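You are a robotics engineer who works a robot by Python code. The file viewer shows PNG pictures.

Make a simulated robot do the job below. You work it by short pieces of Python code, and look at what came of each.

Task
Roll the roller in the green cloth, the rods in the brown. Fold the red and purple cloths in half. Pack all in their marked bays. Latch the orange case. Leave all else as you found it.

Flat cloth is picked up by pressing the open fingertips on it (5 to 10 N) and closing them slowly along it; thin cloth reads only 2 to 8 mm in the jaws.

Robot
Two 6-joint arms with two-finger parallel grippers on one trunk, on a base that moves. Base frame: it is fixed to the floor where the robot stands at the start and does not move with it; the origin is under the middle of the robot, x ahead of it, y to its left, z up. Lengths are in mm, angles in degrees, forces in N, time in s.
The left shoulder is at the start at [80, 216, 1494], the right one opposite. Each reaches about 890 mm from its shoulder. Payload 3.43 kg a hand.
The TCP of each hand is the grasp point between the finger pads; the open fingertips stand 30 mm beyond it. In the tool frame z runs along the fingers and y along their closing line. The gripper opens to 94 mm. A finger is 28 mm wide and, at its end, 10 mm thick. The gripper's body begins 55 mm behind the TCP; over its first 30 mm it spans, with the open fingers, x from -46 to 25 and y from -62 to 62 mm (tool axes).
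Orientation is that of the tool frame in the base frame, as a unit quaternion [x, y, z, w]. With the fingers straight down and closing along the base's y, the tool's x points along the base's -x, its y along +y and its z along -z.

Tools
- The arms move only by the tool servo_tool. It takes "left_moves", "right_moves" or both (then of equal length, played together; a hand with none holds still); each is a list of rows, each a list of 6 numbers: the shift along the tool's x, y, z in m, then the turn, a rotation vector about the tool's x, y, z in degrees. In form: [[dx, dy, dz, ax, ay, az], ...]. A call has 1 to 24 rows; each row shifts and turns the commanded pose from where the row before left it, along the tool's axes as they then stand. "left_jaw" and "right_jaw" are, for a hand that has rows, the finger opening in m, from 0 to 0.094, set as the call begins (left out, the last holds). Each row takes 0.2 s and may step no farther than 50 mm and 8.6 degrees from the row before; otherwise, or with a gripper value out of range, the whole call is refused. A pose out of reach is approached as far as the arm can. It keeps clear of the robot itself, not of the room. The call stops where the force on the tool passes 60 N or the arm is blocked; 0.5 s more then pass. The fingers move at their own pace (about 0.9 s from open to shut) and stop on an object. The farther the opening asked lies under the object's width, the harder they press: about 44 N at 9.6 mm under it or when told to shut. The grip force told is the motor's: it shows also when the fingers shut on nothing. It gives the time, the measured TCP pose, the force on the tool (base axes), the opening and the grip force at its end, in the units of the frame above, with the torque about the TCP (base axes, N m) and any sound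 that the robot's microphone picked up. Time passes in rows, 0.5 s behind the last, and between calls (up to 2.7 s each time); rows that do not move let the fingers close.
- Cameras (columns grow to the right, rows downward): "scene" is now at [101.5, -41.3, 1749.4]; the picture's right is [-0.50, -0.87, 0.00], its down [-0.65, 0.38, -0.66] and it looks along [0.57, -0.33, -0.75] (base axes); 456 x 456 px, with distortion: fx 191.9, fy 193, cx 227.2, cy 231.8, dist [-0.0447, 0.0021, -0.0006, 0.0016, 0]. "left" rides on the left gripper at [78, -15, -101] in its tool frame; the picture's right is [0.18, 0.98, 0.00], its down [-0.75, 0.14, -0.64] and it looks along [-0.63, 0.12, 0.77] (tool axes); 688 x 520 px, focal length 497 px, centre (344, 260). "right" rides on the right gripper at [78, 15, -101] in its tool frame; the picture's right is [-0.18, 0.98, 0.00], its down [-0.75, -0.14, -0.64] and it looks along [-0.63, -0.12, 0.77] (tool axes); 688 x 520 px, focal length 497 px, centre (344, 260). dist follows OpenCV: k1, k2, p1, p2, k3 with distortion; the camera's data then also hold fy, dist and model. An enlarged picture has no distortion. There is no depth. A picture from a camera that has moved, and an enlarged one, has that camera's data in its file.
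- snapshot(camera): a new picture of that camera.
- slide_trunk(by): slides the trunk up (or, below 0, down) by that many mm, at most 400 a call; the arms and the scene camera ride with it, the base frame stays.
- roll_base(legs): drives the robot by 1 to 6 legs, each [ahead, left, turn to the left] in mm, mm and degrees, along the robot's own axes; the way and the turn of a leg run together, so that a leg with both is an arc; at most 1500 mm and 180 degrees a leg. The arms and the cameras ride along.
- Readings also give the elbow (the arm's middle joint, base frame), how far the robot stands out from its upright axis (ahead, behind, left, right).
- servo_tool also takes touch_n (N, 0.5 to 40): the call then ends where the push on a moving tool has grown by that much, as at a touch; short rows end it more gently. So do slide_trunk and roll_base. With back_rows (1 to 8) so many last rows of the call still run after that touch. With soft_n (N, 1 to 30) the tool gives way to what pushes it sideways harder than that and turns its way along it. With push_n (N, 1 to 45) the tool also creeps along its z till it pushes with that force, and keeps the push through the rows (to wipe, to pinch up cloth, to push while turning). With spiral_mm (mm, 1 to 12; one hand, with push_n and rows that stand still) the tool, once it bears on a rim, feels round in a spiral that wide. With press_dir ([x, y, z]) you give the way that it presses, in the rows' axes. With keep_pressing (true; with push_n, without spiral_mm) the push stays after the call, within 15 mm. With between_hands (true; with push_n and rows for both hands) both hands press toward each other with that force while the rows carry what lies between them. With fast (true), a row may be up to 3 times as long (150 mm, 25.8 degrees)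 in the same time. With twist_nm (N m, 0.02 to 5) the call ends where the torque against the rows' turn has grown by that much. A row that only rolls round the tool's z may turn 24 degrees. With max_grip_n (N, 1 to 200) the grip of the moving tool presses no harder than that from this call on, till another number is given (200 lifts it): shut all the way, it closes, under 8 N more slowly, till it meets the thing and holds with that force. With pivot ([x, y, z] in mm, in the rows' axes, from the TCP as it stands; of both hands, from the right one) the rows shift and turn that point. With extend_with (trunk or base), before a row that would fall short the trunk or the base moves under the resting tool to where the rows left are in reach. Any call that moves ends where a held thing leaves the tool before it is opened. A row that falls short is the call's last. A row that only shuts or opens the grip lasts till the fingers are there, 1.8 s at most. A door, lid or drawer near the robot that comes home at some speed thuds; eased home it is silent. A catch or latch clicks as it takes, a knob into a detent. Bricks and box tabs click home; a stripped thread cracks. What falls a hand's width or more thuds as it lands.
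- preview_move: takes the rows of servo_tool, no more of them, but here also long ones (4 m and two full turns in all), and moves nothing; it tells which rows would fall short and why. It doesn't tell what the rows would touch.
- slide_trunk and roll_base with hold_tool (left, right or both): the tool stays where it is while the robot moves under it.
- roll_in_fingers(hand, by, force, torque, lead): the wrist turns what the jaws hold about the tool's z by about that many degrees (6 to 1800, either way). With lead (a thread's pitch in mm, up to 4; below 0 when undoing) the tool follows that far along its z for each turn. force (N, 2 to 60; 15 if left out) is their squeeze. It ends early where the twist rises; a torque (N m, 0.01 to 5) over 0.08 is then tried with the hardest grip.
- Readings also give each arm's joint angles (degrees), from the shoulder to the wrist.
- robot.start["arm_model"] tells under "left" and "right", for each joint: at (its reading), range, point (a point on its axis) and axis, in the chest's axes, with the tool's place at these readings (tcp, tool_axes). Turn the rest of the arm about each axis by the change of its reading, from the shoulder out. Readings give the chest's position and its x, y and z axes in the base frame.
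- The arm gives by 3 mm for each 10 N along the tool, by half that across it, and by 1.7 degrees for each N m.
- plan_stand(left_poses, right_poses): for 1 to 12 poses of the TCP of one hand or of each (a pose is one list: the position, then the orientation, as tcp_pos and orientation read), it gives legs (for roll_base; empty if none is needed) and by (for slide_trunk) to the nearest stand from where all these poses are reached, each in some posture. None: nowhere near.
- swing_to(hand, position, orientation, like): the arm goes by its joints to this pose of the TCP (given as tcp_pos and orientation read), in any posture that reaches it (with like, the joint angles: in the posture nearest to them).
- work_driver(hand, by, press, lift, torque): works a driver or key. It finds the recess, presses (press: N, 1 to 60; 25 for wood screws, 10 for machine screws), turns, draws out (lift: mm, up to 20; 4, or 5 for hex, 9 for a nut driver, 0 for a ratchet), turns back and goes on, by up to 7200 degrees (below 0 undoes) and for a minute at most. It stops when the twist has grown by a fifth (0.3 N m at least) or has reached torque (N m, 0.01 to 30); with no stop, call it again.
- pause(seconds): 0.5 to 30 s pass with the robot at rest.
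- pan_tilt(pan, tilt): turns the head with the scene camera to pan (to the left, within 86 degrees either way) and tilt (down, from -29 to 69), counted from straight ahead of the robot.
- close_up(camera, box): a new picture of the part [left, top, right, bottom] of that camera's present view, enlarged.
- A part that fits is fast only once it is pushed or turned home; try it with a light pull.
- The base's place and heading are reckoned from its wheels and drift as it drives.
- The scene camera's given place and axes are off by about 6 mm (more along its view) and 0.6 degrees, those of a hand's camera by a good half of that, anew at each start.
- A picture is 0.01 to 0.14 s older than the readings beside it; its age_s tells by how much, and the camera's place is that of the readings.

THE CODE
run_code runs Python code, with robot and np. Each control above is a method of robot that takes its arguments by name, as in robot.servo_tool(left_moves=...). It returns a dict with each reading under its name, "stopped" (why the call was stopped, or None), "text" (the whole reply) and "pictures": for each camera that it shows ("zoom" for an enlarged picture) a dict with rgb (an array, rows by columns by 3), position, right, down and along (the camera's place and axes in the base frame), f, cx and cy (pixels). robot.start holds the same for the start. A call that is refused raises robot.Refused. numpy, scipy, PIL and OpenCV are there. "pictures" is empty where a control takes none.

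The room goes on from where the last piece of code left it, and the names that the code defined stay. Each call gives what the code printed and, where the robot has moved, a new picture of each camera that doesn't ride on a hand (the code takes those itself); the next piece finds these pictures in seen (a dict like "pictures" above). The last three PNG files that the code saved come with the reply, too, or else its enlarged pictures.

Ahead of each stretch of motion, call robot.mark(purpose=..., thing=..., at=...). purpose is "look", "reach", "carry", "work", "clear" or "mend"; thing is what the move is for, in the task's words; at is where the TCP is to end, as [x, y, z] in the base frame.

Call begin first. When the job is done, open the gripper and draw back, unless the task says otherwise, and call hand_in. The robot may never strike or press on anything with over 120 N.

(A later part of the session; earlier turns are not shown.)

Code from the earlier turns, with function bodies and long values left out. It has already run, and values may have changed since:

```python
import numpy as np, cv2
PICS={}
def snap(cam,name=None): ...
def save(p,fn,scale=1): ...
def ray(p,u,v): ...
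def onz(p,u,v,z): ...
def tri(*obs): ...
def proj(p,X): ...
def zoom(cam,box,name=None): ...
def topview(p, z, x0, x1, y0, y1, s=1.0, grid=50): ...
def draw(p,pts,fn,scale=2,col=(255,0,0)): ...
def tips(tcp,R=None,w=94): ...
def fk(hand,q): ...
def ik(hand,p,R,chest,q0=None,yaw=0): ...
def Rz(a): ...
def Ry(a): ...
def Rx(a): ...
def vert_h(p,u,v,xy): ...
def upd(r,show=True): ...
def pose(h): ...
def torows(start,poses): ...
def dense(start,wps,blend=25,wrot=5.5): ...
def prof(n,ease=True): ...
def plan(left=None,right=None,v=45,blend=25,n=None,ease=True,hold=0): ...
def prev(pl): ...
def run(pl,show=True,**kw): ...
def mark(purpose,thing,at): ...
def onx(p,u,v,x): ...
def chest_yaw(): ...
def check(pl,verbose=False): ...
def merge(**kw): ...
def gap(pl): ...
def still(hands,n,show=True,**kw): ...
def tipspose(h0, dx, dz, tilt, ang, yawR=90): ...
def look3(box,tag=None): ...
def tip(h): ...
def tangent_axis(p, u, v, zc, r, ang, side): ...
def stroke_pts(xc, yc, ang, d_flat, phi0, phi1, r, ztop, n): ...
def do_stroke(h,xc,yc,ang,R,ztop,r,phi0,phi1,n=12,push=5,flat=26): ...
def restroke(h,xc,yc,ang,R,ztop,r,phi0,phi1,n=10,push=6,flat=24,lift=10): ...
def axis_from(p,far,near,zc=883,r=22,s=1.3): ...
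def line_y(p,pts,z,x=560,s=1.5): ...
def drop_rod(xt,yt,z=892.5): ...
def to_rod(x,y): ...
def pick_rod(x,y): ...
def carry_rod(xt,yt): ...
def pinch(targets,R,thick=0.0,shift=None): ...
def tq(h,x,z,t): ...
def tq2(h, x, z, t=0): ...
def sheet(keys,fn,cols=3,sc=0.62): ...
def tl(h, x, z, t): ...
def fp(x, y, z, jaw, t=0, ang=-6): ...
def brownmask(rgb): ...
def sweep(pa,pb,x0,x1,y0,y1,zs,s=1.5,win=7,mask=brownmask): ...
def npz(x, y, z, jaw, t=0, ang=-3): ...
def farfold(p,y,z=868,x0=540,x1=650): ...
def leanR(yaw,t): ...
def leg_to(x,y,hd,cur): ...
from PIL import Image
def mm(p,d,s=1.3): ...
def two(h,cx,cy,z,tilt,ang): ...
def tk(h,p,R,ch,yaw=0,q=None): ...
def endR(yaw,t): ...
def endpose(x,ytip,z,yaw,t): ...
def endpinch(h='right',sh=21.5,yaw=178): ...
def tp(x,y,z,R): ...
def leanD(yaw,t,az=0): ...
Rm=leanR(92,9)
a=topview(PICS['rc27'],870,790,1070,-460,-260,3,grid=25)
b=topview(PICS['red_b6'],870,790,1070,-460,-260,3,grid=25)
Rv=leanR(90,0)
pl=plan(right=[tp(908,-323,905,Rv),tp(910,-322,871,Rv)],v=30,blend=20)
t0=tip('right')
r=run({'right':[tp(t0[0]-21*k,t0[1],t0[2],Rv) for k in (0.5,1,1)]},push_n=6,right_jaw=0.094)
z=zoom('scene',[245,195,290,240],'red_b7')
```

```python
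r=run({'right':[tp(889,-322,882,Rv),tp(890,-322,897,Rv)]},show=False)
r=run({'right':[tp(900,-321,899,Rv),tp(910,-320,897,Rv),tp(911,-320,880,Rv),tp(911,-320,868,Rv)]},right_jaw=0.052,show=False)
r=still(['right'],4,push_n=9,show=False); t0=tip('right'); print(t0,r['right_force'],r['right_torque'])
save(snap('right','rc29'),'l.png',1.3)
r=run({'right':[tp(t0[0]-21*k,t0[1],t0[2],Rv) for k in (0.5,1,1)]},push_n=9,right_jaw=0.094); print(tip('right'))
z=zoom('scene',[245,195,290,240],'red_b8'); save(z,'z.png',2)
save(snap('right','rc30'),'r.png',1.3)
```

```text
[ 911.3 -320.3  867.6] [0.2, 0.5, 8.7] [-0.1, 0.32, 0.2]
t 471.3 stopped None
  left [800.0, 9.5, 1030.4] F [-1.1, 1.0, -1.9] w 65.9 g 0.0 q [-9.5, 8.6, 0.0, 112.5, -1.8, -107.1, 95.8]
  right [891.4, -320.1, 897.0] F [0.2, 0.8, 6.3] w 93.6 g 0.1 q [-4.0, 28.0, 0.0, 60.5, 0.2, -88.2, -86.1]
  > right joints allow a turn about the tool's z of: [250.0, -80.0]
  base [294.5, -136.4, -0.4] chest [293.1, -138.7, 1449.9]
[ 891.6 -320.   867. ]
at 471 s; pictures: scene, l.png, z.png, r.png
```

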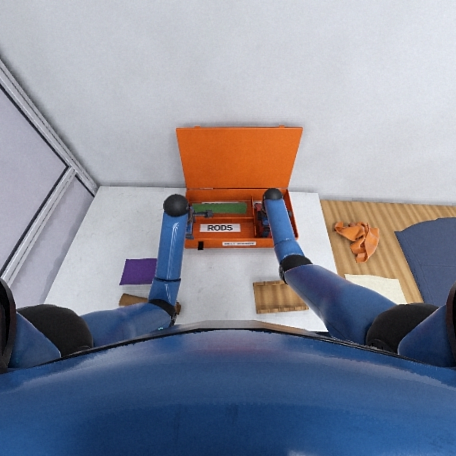

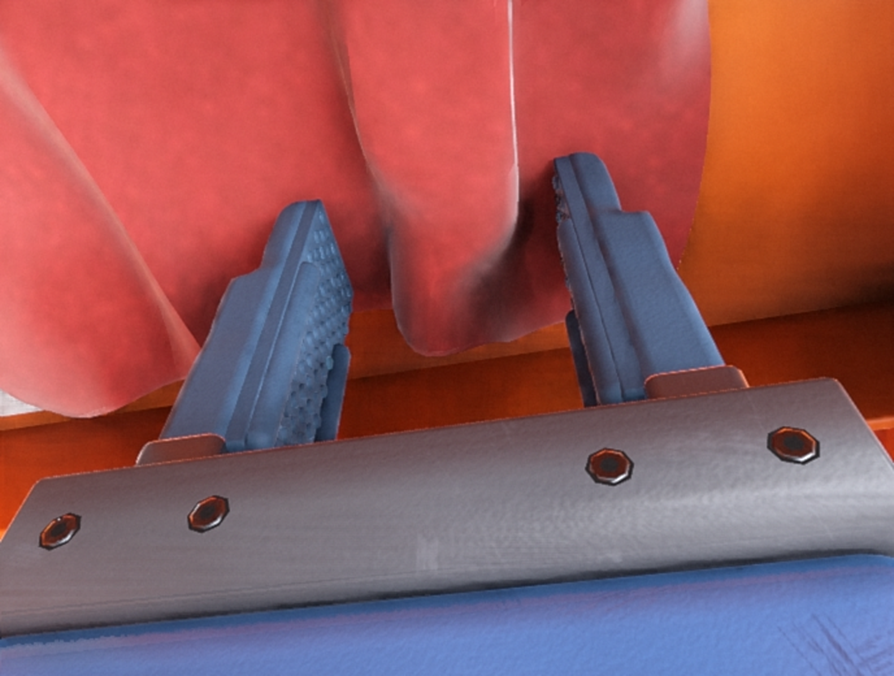

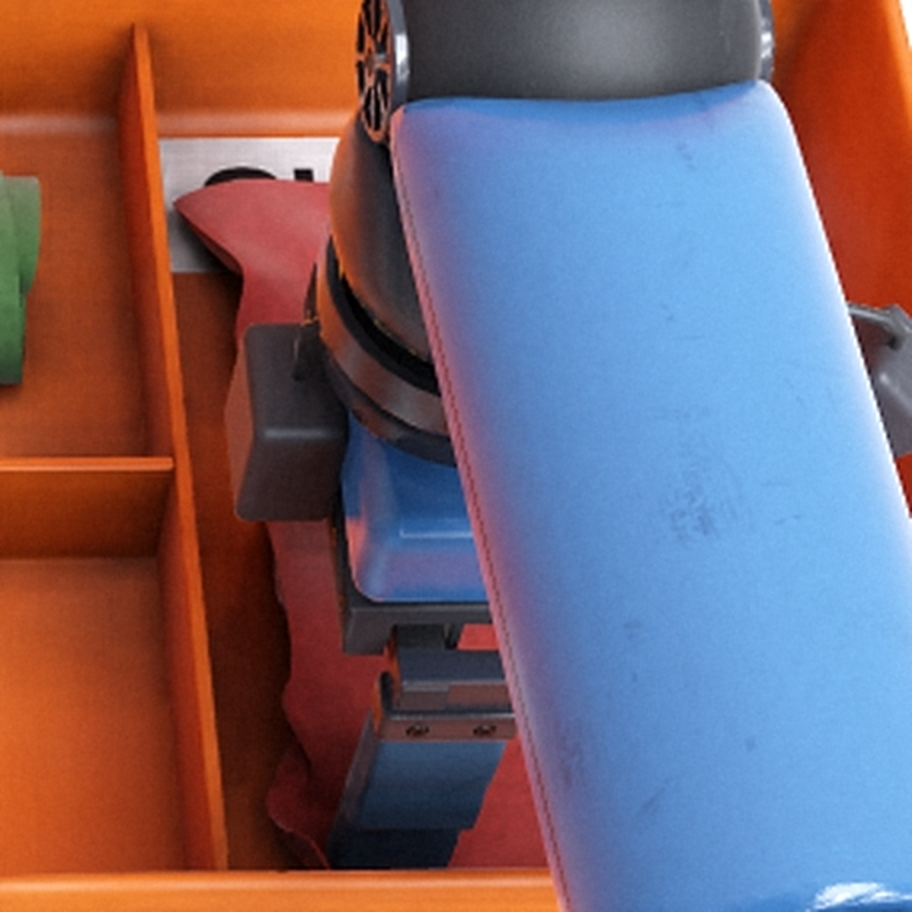

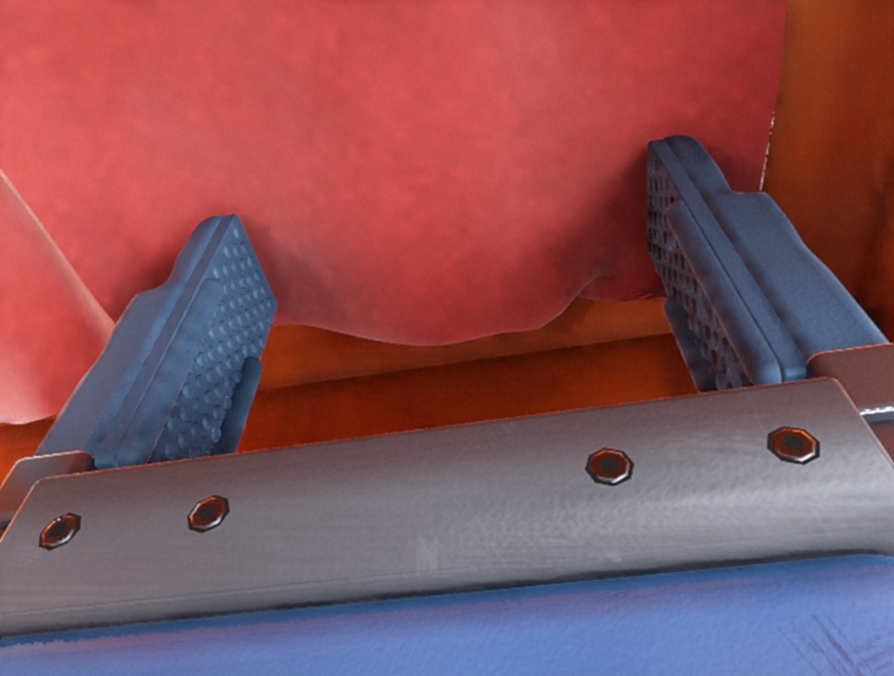

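```python
r=run(plan(right=[tp(892,-322,895,Rv),tp(925,-345,950,leanR(90,6))],v=35,blend=15))
z=zoom('scene',[245,195,290,240],'red_b9'); save(z,'z.png',2)
save(snap('right','rc31'),'r.png',1.3)
a=topview(PICS['rc31'],870,780,1070,-460,-260,3,grid=25); b=topview(PICS['red_b9'],870,780,1070,-460,-260,3,grid=25)
Image.fromarray(np.hstack([a,b])).save('t.png')
```

```text
t 472.3 stopped None
  left [800.1, 9.2, 1030.4] F [-1.1, 1.0, -1.9] w 65.9 g 0.0 q [-9.5, 8.6, 0.0, 112.5, -1.8, -107.2, 95.8]
  right [920.6, -346.0, 977.3] F [-0.7, 1.9, 1.4] w 94.0 g 0.2 q [-1.1, 29.4, 0.0, 72.5, 0.2, -96.3, -89.5]
  > right joints allow a turn about the tool's z of: [260.0, -80.0]
  base [294.5, -136.4, -0.4] chest [293.2, -139.1, 1449.8]
at 472 s; pictures: scene, z.png, r.png, t.png
```

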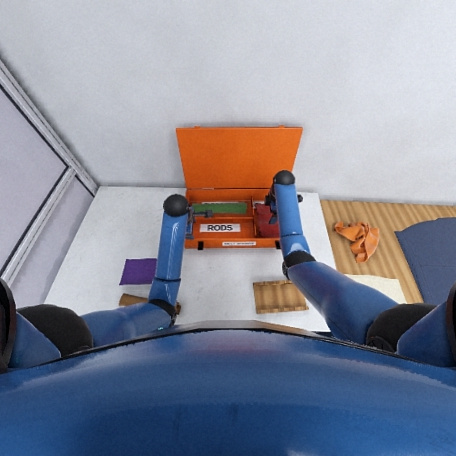

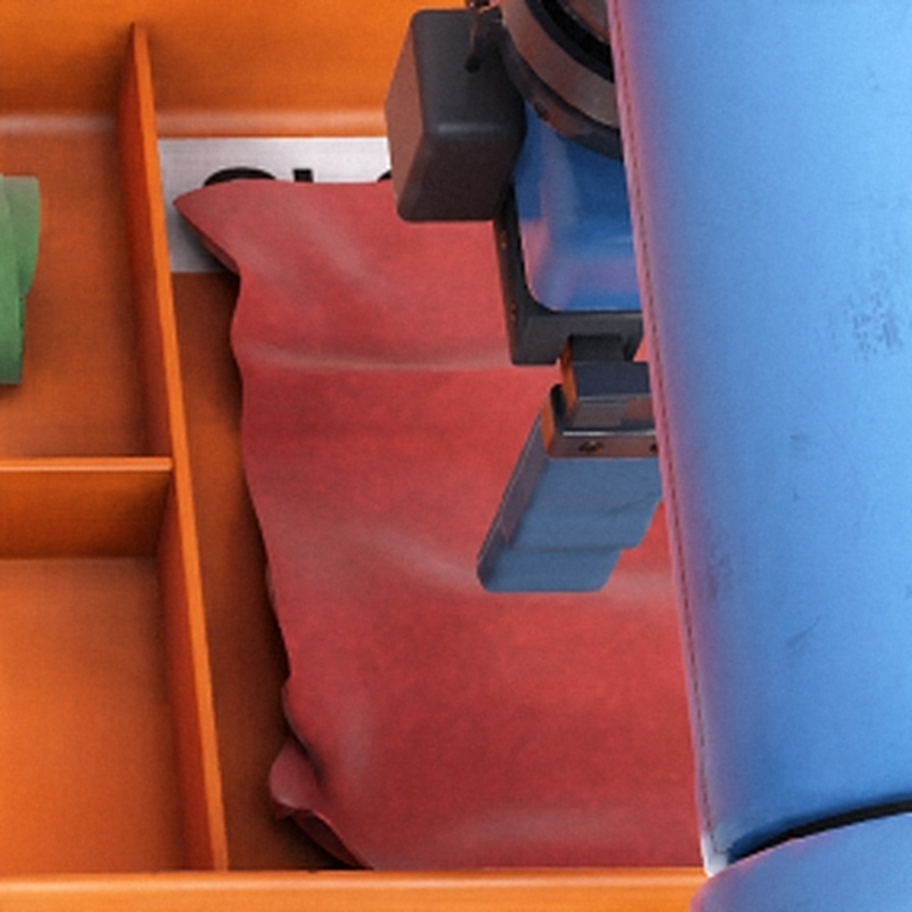

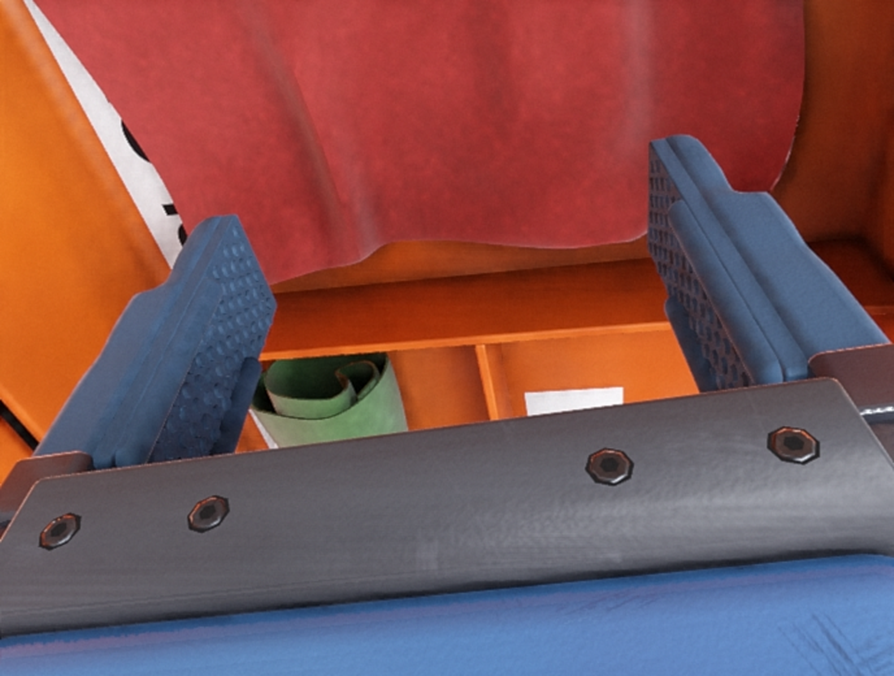

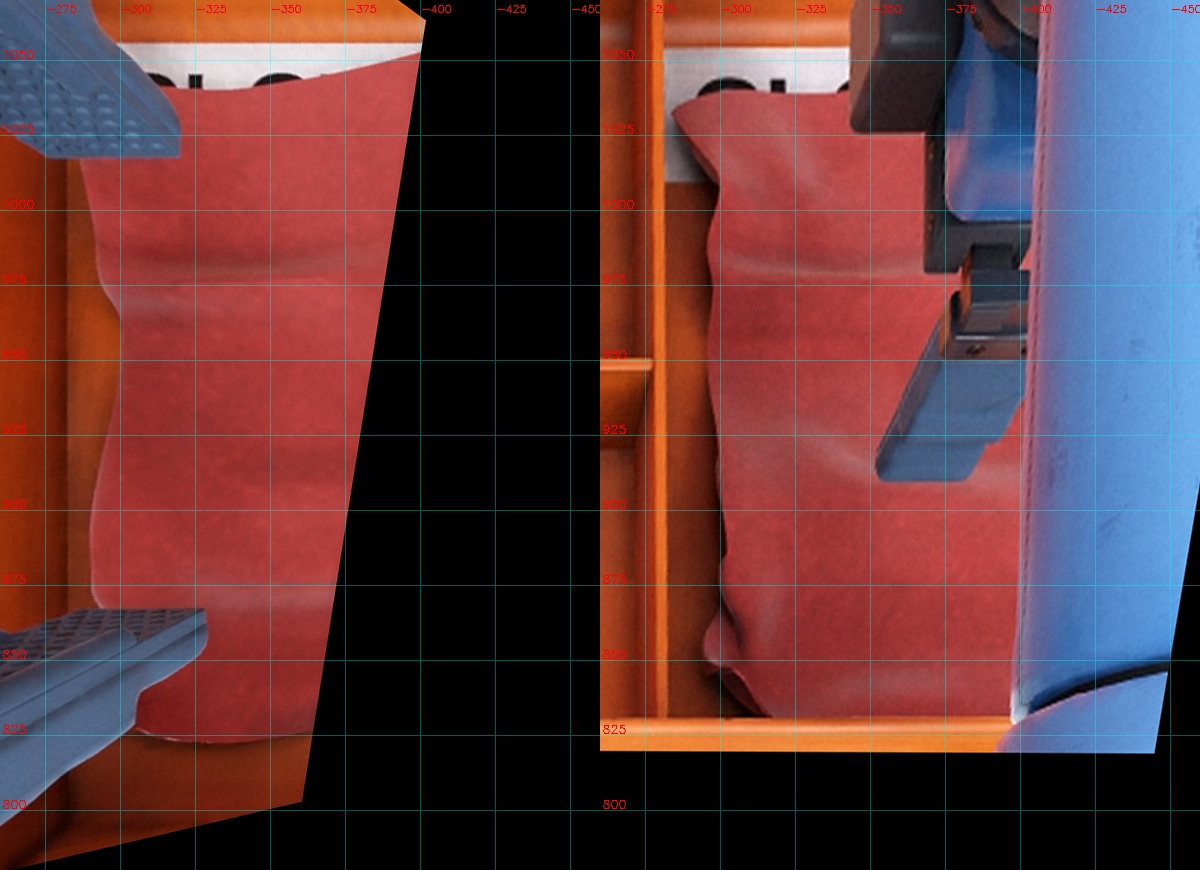

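```python
pl=plan(left=[([600,150,1005],leanR(83,12)),([528,178,965],leanR(82,2)),([526,178,935],leanR(82,0))],v=48,blend=40)
check(pl)
txt=robot.preview_move(left_moves=torows(pose('left'),pl['left']))['text']; print(txt[:200])
if 'every row' in txt:
    mark('reach','brown cloth with rods',[526,178,891])
    r=run(pl,left_jaw=0.086)
    save(snap('left','lc32'),'l.png',1.3)
    Image.fromarray(topview(PICS['lc32'],868,460,620,100,340,3.5,grid=25)).save('t.png')
```

```text
left rows 9 ik worst 0.0 elbow min z 1086 end q [  34.  -28.    0.  129.   -0. -102.   48.]
left hand would fall short: row 6, 7, 8, 9 (row 6: the arm would meet the robot's body; short by 9.0 mm and 0.0 degrees; no clear posture reaches the last pose from here; it does with the base 0.0 mm
at 472 s; pictures: scene
```

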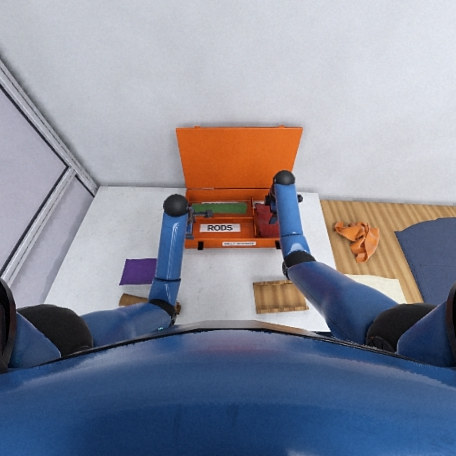

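```python
print(txt[:600])
for d in [(0,60),(0,90),(-20,60),(-30,50),(0,120)]:
    sh=np.array([-d[0],-d[1],0])
    pl=plan(left=[(np.array([600,150,1005])+sh,leanR(83,12)),(np.array([528,178,965])+sh,leanR(82,2)),(np.array([526,178,889])+sh,leanR(82,0))],v=48,blend=40)
    t=robot.preview_move(left_moves=torows(pose('left'),pl['left']))['text']; print(d,t[:140])
```

```text
left hand would fall short: row 6, 7, 8, 9 (row 6: the arm would meet the robot's body; short by 9.0 mm and 0.0 degrees; no clear posture reaches the last pose from here; it does with the base 0.0 mm ahead and 100.0 to the left; it does with the tool turned by [2.0, 15.0, 0.0] degrees about the base axes; with extend_with the robot looks for a place from which the rows are in reach)
(0, 60) every row is in reach
(0, 90) every row is in reach
(-20, 60) every row is in reach
(-30, 50) every row is in reach
(0, 120) every row is in reach
at 472 s; pictures: scene
```

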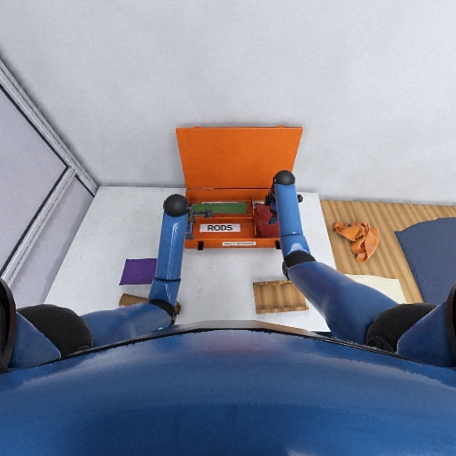

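```python
mark('reach','brown cloth with rods',[526,178,891])
r=upd(robot.roll_base(legs=[[0,70,0]]))
pl=plan(left=[([600,160,1005],leanR(83,12)),([528,178,965],leanR(82,2)),([526,178,935],leanR(82,0))],v=48,blend=40)
check(pl)
txt=robot.preview_move(left_moves=torows(pose('left'),pl['left']))['text']; print(txt[:200])
if 'every row' in txt:
    r=run(pl,left_jaw=0.086)
    save(snap('left','lc32'),'l.png',1.3)
    Image.fromarray(topview(PICS['lc32'],868,460,620,100,340,3.5,grid=25)).save('t.png')
```

```text
t 473.9 stopped None
  left [800.4, 83.1, 1029.9] F [-0.2, -0.9, -0.4] w 65.9 g 0.1 q [-9.5, 8.6, 0.0, 112.5, -1.7, -107.1, 95.8]
  right [921.1, -271.8, 978.0] F [-0.7, 1.3, 1.8] w 94.0 g 0.0 q [-1.2, 29.5, 0.0, 72.4, 0.1, -96.3, -89.4]
  base [293.6, -67.8, -0.5] chest [293.5, -64.0, 1449.9]
left rows 9 ik worst 0.0 elbow min z 1086 end q [ 10. -33.   0. 132.  -0. -99.  72.]
every row is in reach
t 476.3 stopped None
  left [526.0, 175.1, 935.2] F [1.6, 0.8, 1.1] w 85.9 g 0.2 q [10.8, -33.0, 0.0, 132.2, -0.1, -98.9, 71.4]
  right [921.0, -275.4, 977.2] F [0.8, 2.2, 1.0] w 94.0 g 0.0 q [-1.2, 29.5, 0.0, 72.4, 0.1, -96.3, -89.4]
  > left joints allow a turn about the tool's z of: [240.0, -100.0]
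  base [293.6, -68.0, -0.5] chest [293.5, -68.7, 1449.9]
at 476 s; pictures: scene, l.png, t.png
```

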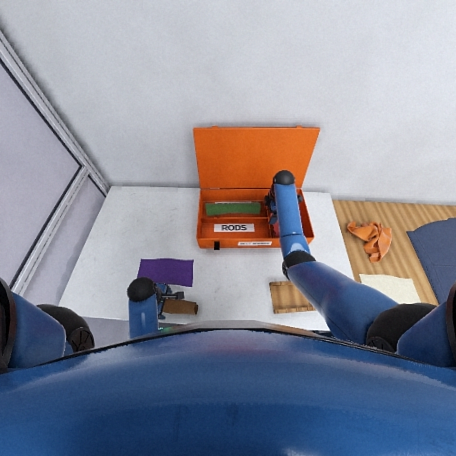

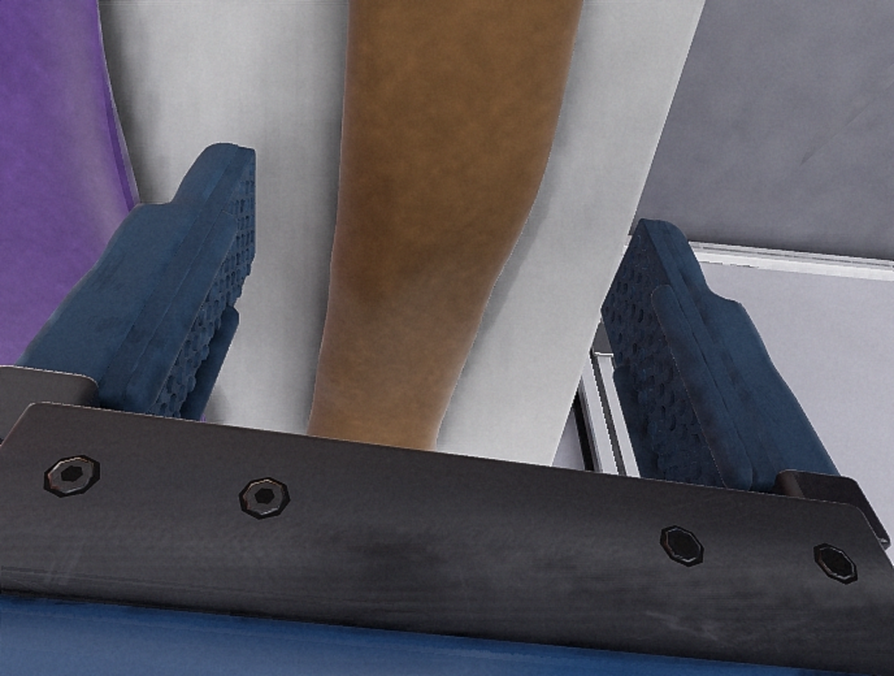

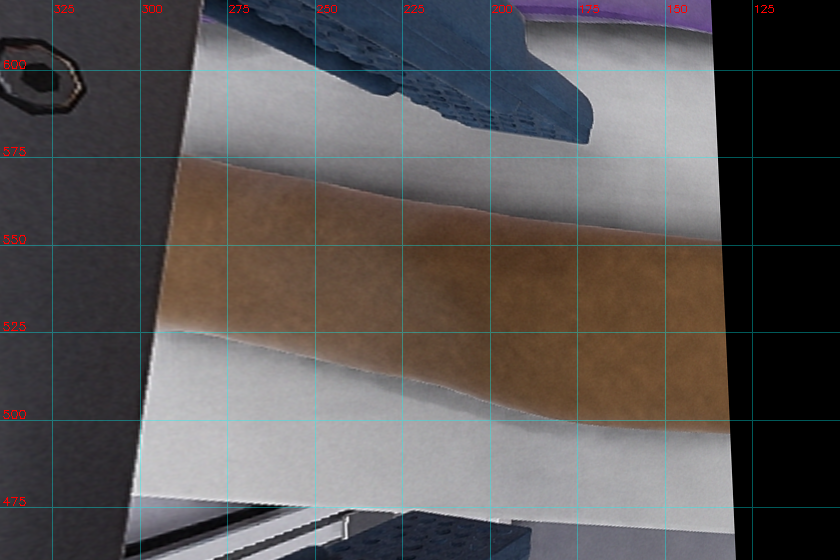

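```python
Rb=leanR(81.5,0)
r=run(plan(left=[([528.5,179,905],Rb),([528.5,179,890.8],Rb)],n=3),show=False)
print(r['left_tcp_pos'],r['left_force'])
r=still(['left'],1,left_jaw=0.0,max_grip_n=25)
save(snap('left','lc33'),'l.png',1.3)
save(zoom('scene',[120,270,210,335]),'z.png',2)
```

```text
[528.8, 178.4, 891.3] [-0.5, 0.9, 0.8]
t 480.0 stopped None
  left [528.8, 178.6, 891.3] F [0.9, 1.4, 0.1] w 38.0 g 21.8 q [11.7, -31.8, 0.0, 123.8, -0.2, -92.3, 70.4]
  right [921.0, -275.4, 977.2] F [0.8, 2.2, 1.0] w 94.0 g 0.1 q [-1.2, 29.5, 0.0, 72.4, 0.1, -96.3, -89.4]
  > left joints allow a turn about the tool's z of: [240.0, -100.0]
  base [293.6, -68.0, -0.5] chest [293.4, -68.6, 1449.9]
at 480 s; pictures: scene, l.png, z.png
```

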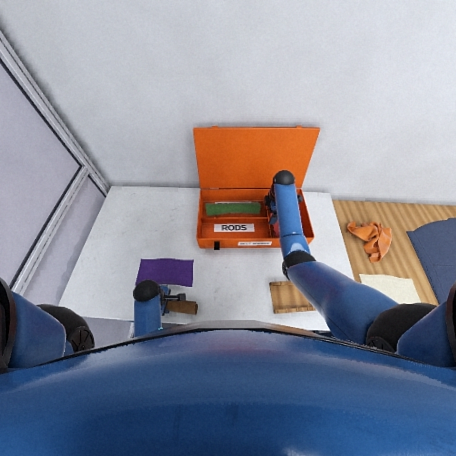

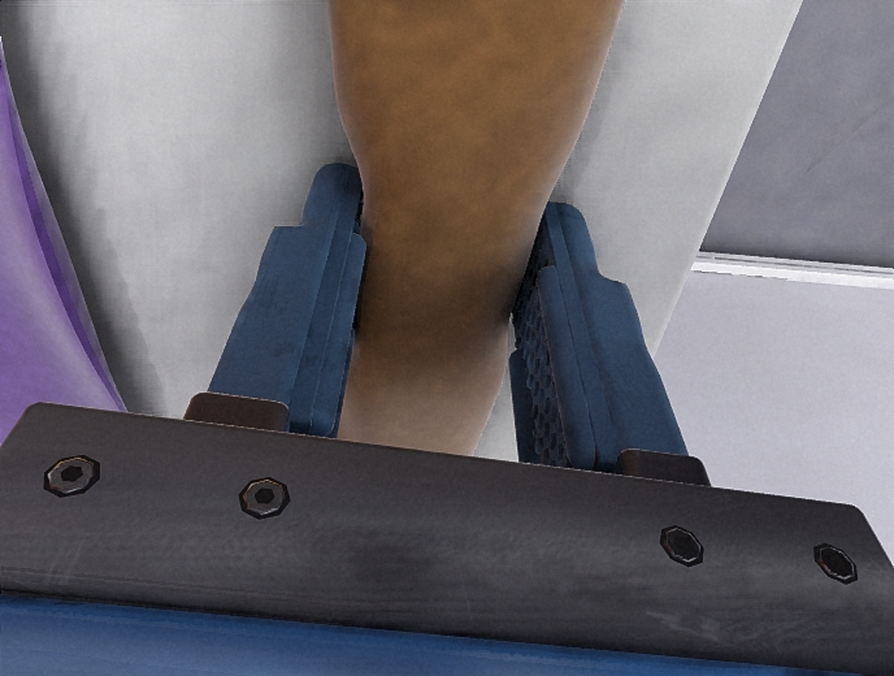

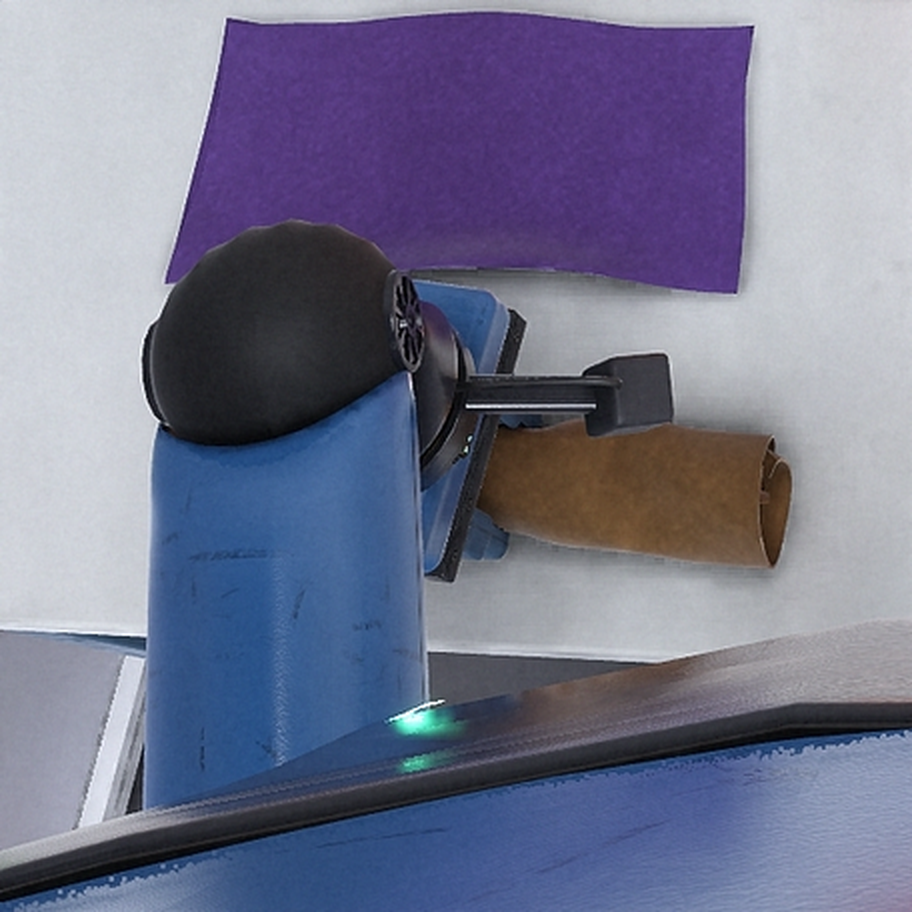

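```python
mark('carry','brown cloth with rods',[866,-107,896])
r=run(plan(left=[([531,179,935],Rb)],v=16))
save(snap('left','lc34'),'l.png',1.3)
save(zoom('scene',[120,270,210,335]),'z.png',2)
```

```text
t 480.9 stopped stopped in row 3 (left hand): the held thing left the tool; the commanded pose is now the measured one
  left [530.3, 178.9, 935.2] F [0.6, 2.0, -2.3] w 13.7 g 0.2 q [12.3, -32.0, 0.0, 131.8, 0.3, -99.5, 69.4]
  right [921.0, -275.3, 977.2] F [0.7, 2.2, 1.0] w 94.0 g 0.1 q [-1.2, 29.5, 0.0, 72.4, 0.1, -96.3, -89.4]
  > left joints allow a turn about the tool's z of: [240.0, -100.0]
  > stopped in row 3 (left hand): the held thing left the tool; the commanded pose is now the measured one
  base [293.6, -68.0, -0.5] chest [293.5, -68.5, 1449.9]
at 481 s; pictures: scene, l.png, z.png
```

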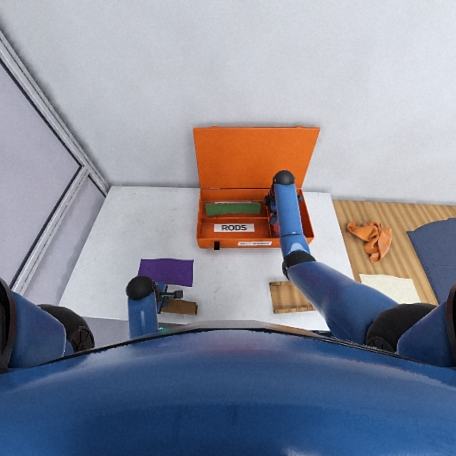

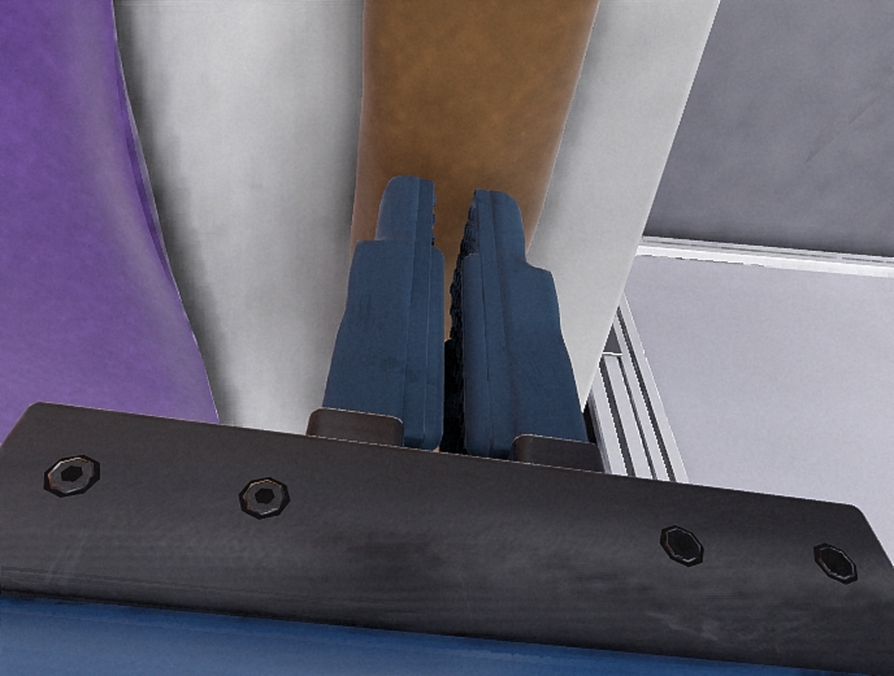

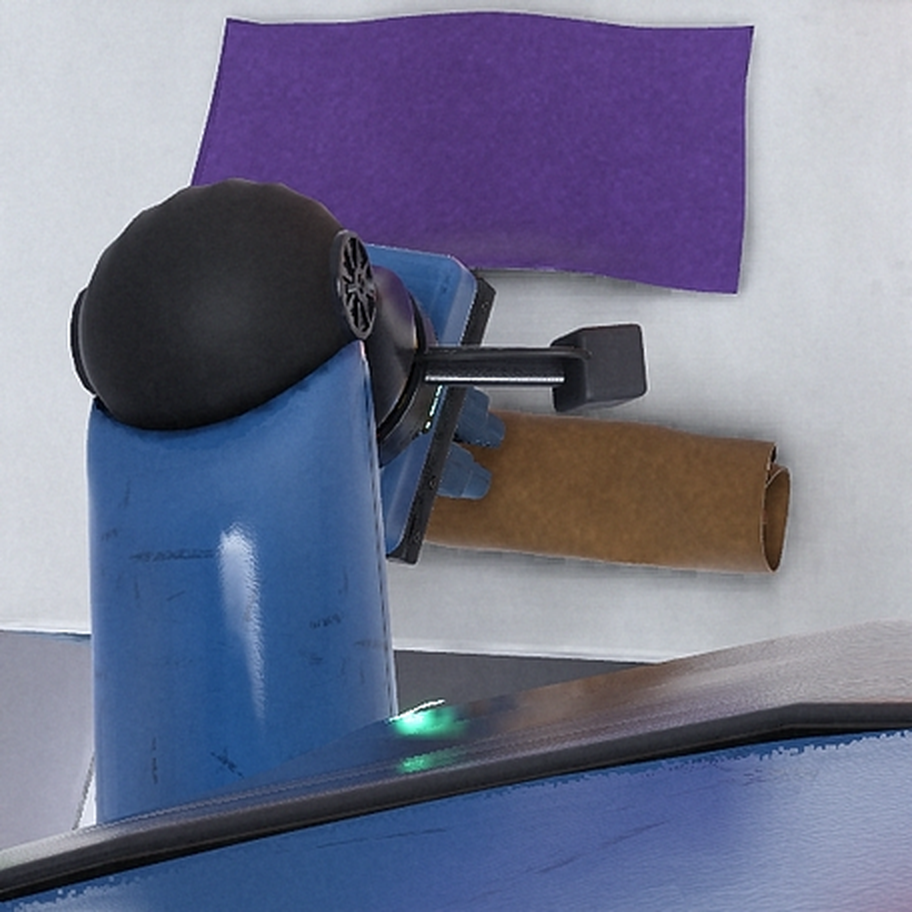

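```python
z=zoom('scene',[120,270,210,335],'br2')
Image.fromarray(topview(z,868,460,620,20,340,3.2,grid=25)).save('t.png')
save(zoom('scene',[186,296,206,316]),'z.png',1.8)
print(mm(PICS['lc34'],{'f1':(365,0,868),'n1':(598,0,868),'f2':(352,240,868),'n2':(530,255,868)}))
def tryp(d):
    sh=np.array([-d[0],-d[1],0.])
    pl=plan(left=[(np.array([546,285,945])+sh,Rb),(np.array([547,294,890])+sh,Rb)],
            right=[(np.array([860,-230,1040])+sh,leanR(88,14)),(np.array([640,-20,1010])+sh,leanR(84,14)),(np.array([516,58,945])+sh,Rb),(np.array([515,62,890])+sh,Rb)],v=48,blend=30)
    return robot.preview_move(**{h+'_moves':torows(pose(h),ps) for h,ps in pl.items()})['text'][:420]
for d in [(0,0),(-30,0),(0,60),(-30,60)]: print(d,tryp(d))
```

```text
{'f1': [551.3, 136.7, 868.0], 'n1': [496.6, 134.8, 868.0], 'f2': [558.2, 202.3, 868.0], 'n2': [504.3, 205.6, 868.0]}
(0, 0) left hand would fall short: row 2, 3, 4, 5, 6, 7, 8, 9, 10, 11, 12, 13, 14, 15 (row 2: the arm would meet the robot's body; short by 4.0 mm and 0.0 degrees; no clear posture reaches the last pose from here; it does with the base 0.0 mm ahead and 100.0 to the left; it does with the tool turned by [-9.0, 12.0, 0.0] degrees about the base axes; with extend_with the robot looks for a place from which the rows are in reac
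(-30, 0) left hand would fall short: row 3, 4, 5, 6, 7, 8, 9, 10, 11, 12, 13, 14 (row 3: the arm would meet the robot's body; short by 13.0 mm and 0.0 degrees; no clear posture reaches the last pose from here; it does with the base 0.0 mm ahead and 100.0 to the left; it does with the tool turned by [-15.0, 2.0, 0.0] degrees about the base axes; with extend_with the robot looks for a place from which the rows are in reach)
rig
(0, 60) left hand would fall short: row 4, 5, 6, 7, 8, 9, 10, 11, 12, 13, 14, 15 (row 4: the arm would meet the robot's body; short by 8.0 mm and 0.0 degrees; no clear posture reaches the last pose from here; it does with the base 71.0 mm ahead and 71.0 to the left; it does with the tool turned by [-9.0, 12.0, 0.0] degrees about the base axes; with extend_with the robot looks for a place from which the rows are in reach)
rig
(-30, 60) every row is in reach
at 481 s; pictures: scene, t.png, z.png
```

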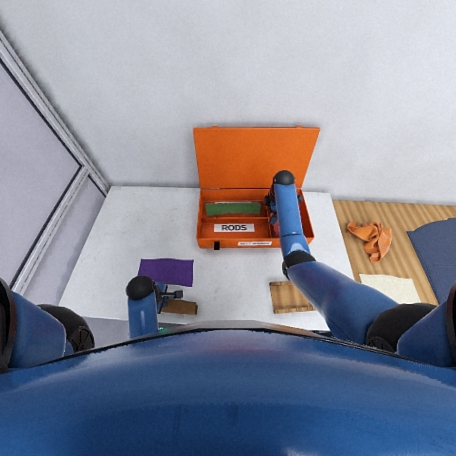

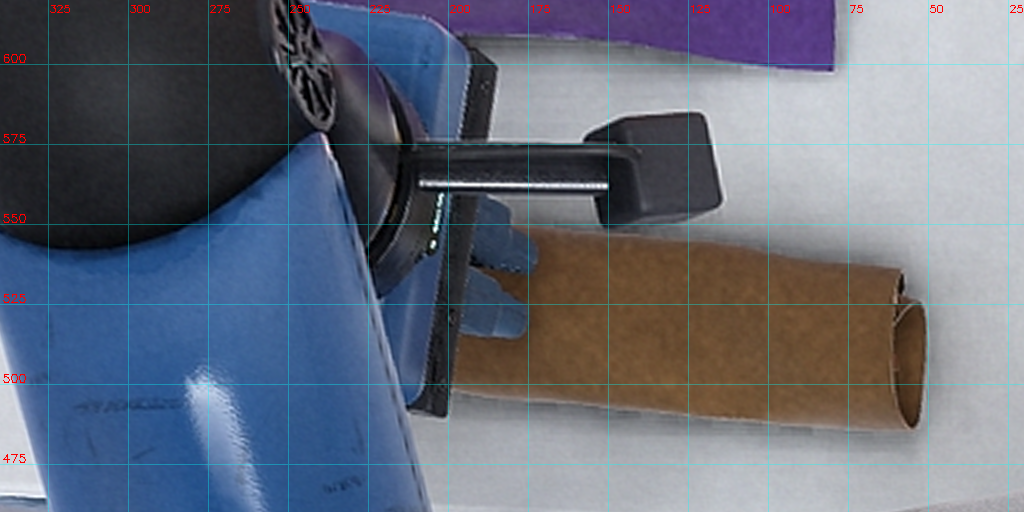

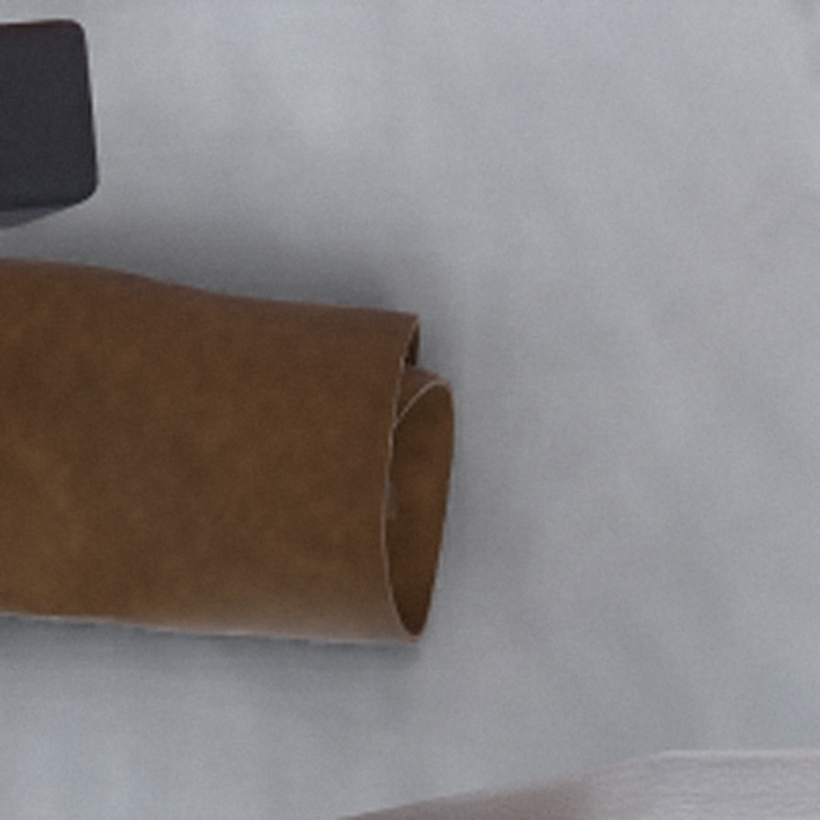

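```python
mark('mend','brown cloth with rods',[514,60,891])
r=upd(robot.roll_base(legs=[[-36,70,0]]))
pl=plan(left=[([525,275,945],Rb),([547,294,928],Rb)],
        right=[([850,-185,1035],leanR(88,14)),([640,-20,1015],leanR(84,14)),([518,55,960],leanR(82,2)),([514,60,928],Rb)],v=48,blend=35)
check(pl); print(gap(pl))
txt=robot.preview_move(**{h+'_moves':torows(pose(h),ps) for h,ps in pl.items()})['text']; print(txt[:300])
if 'every row' in txt:
    r=run(pl,left_jaw=0.074,right_jaw=0.074)
    look3([130,265,250,345],'c35')
```

```text
t 483.0 stopped None
  left [493.0, 250.5, 935.2] F [1.5, 0.5, -1.4] w 0.0 g 34.3 q [12.3, -32.0, 0.0, 131.8, 0.2, -99.6, 69.4]
  right [883.7, -203.6, 978.0] F [0.7, 1.4, 1.9] w 94.0 g 0.2 q [-1.2, 29.5, 0.0, 72.4, 0.1, -96.3, -89.4]
  base [254.7, 3.2, -0.2] chest [255.8, 3.4, 1449.9]
left rows 13 ik worst 0.0 elbow min z 1098 end q [  20.  -21.    0.  124.   -0. -103.   62.]
right rows 13 ik worst 0.0 elbow min z 1086 end q [ -57.   -4.    0.  109.    0. -105.  -25.]
155
every row is in reach
t 486.1 stopped None
  left [547.5, 292.8, 928.4] F [-2.0, -0.3, -0.7] w 73.6 g 0.1 q [20.4, -20.9, 0.0, 123.9, 0.2, -102.9, 61.3]
  right [514.7, 58.0, 928.4] F [-0.1, 0.7, 1.8] w 74.5 g 0.1 q [-56.9, -4.3, 0.0, 109.5, 0.1, -105.2, -24.7]
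  > left joints allow a turn about the tool's z of: [230.0, -110.0]
  > right joints allow a turn about the tool's z of: [190.0, -140.0]
  base [254.9, 2.8, -0.2] chest [256.9, 1.3, 1449.9]
at 486 s; pictures: scene, r.png, l.png, z.png
```

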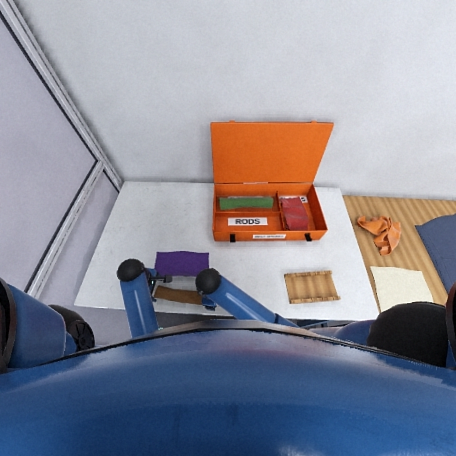

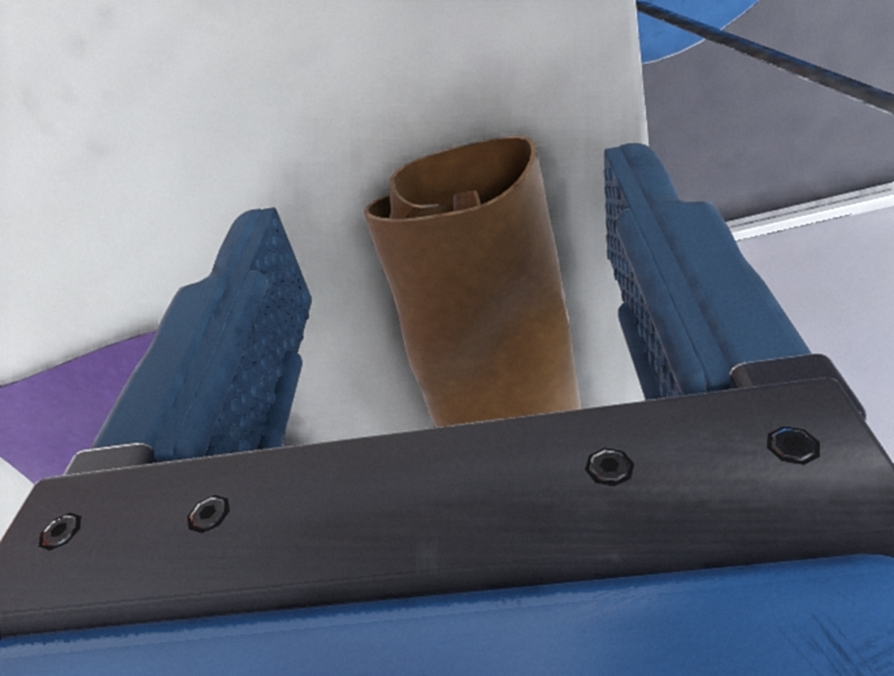

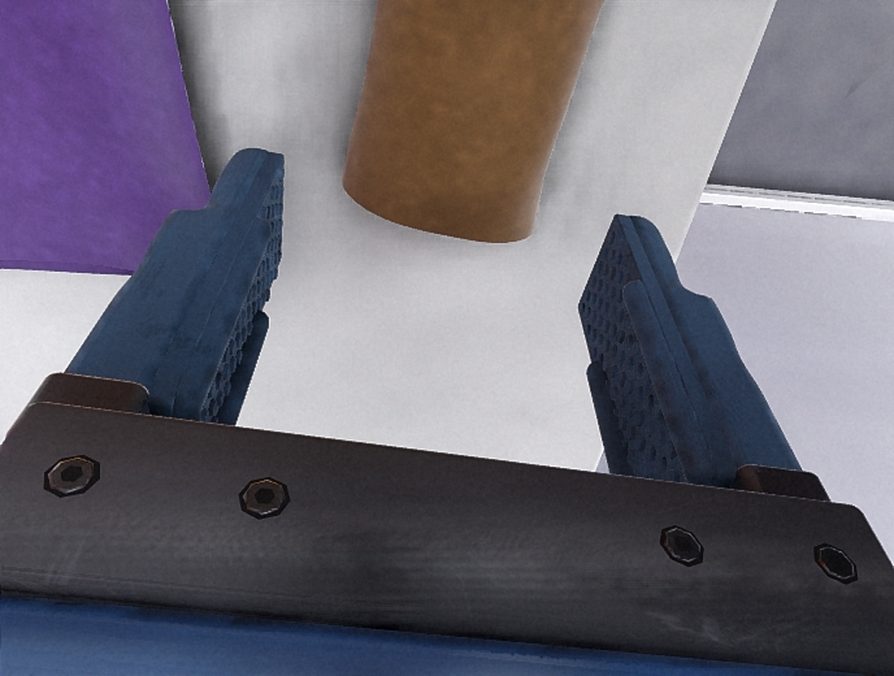

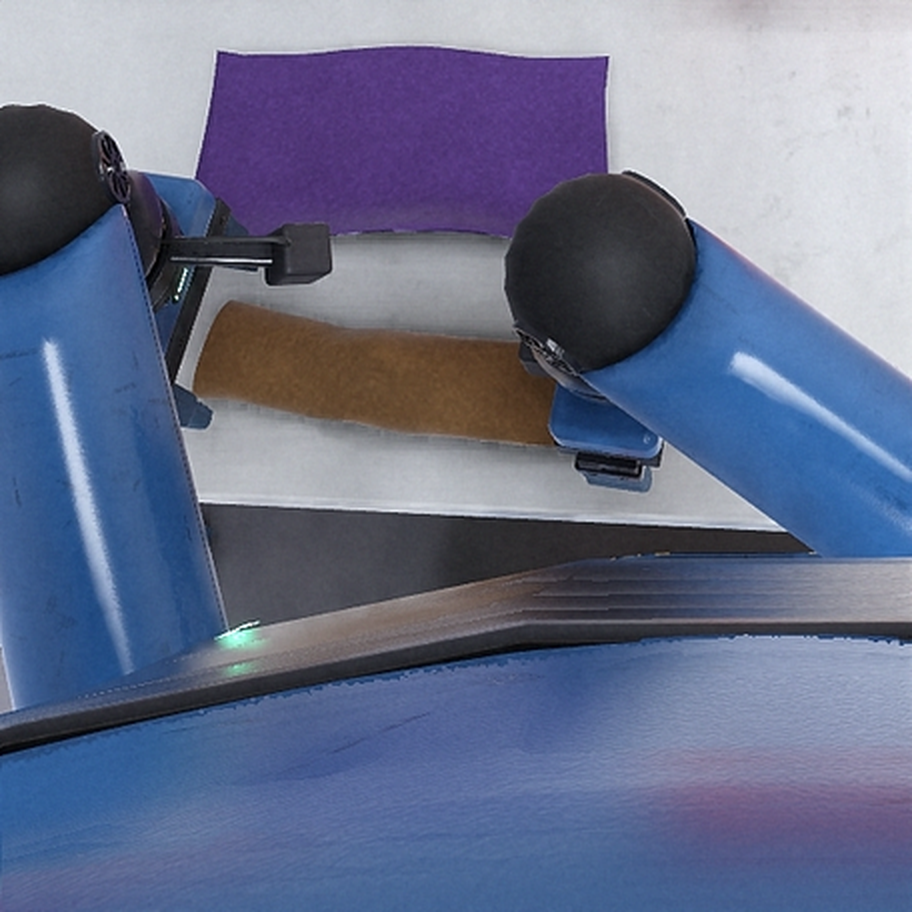

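```python
z=zoom('right',[270,85,430,205],'br_end'); 
im=np.clip((z['rgb']/255.)**0.6*255,0,255).astype(np.uint8); Image.fromarray(im).resize((1032,780),Image.LANCZOS).save('r.png')
z=zoom('scene',[272,188,322,238],'red_final'); save(z,'z.png',2)
Image.fromarray(topview(z,870,780,1070,-460,-260,3,grid=25)).save('t.png')
print(mm(PICS['rc35'],{'bot_mid':(465,146,864),'far':(366,213,870),'near':(538,150,870),'top_mid':(450,214,882),'thing':(466,192,870)}))
print(mm(PICS['lc35'],{'far':(344,185,870),'near':(535,232,870),'top':(440,236,882)}))
```

```text
{'bot_mid': [507.7, 51.3, 864.0], 'far': [539.1, 58.2, 870.0], 'near': [489.5, 56.1, 870.0], 'top_mid': [515.0, 59.8, 882.0], 'thing': [510.9, 61.3, 870.0]}
{'far': [575.1, 294.2, 870.0], 'near': [522.2, 306.7, 870.0], 'top': [549.0, 301.9, 882.0]}
at 486 s; pictures: r.png, z.png, t.png
```

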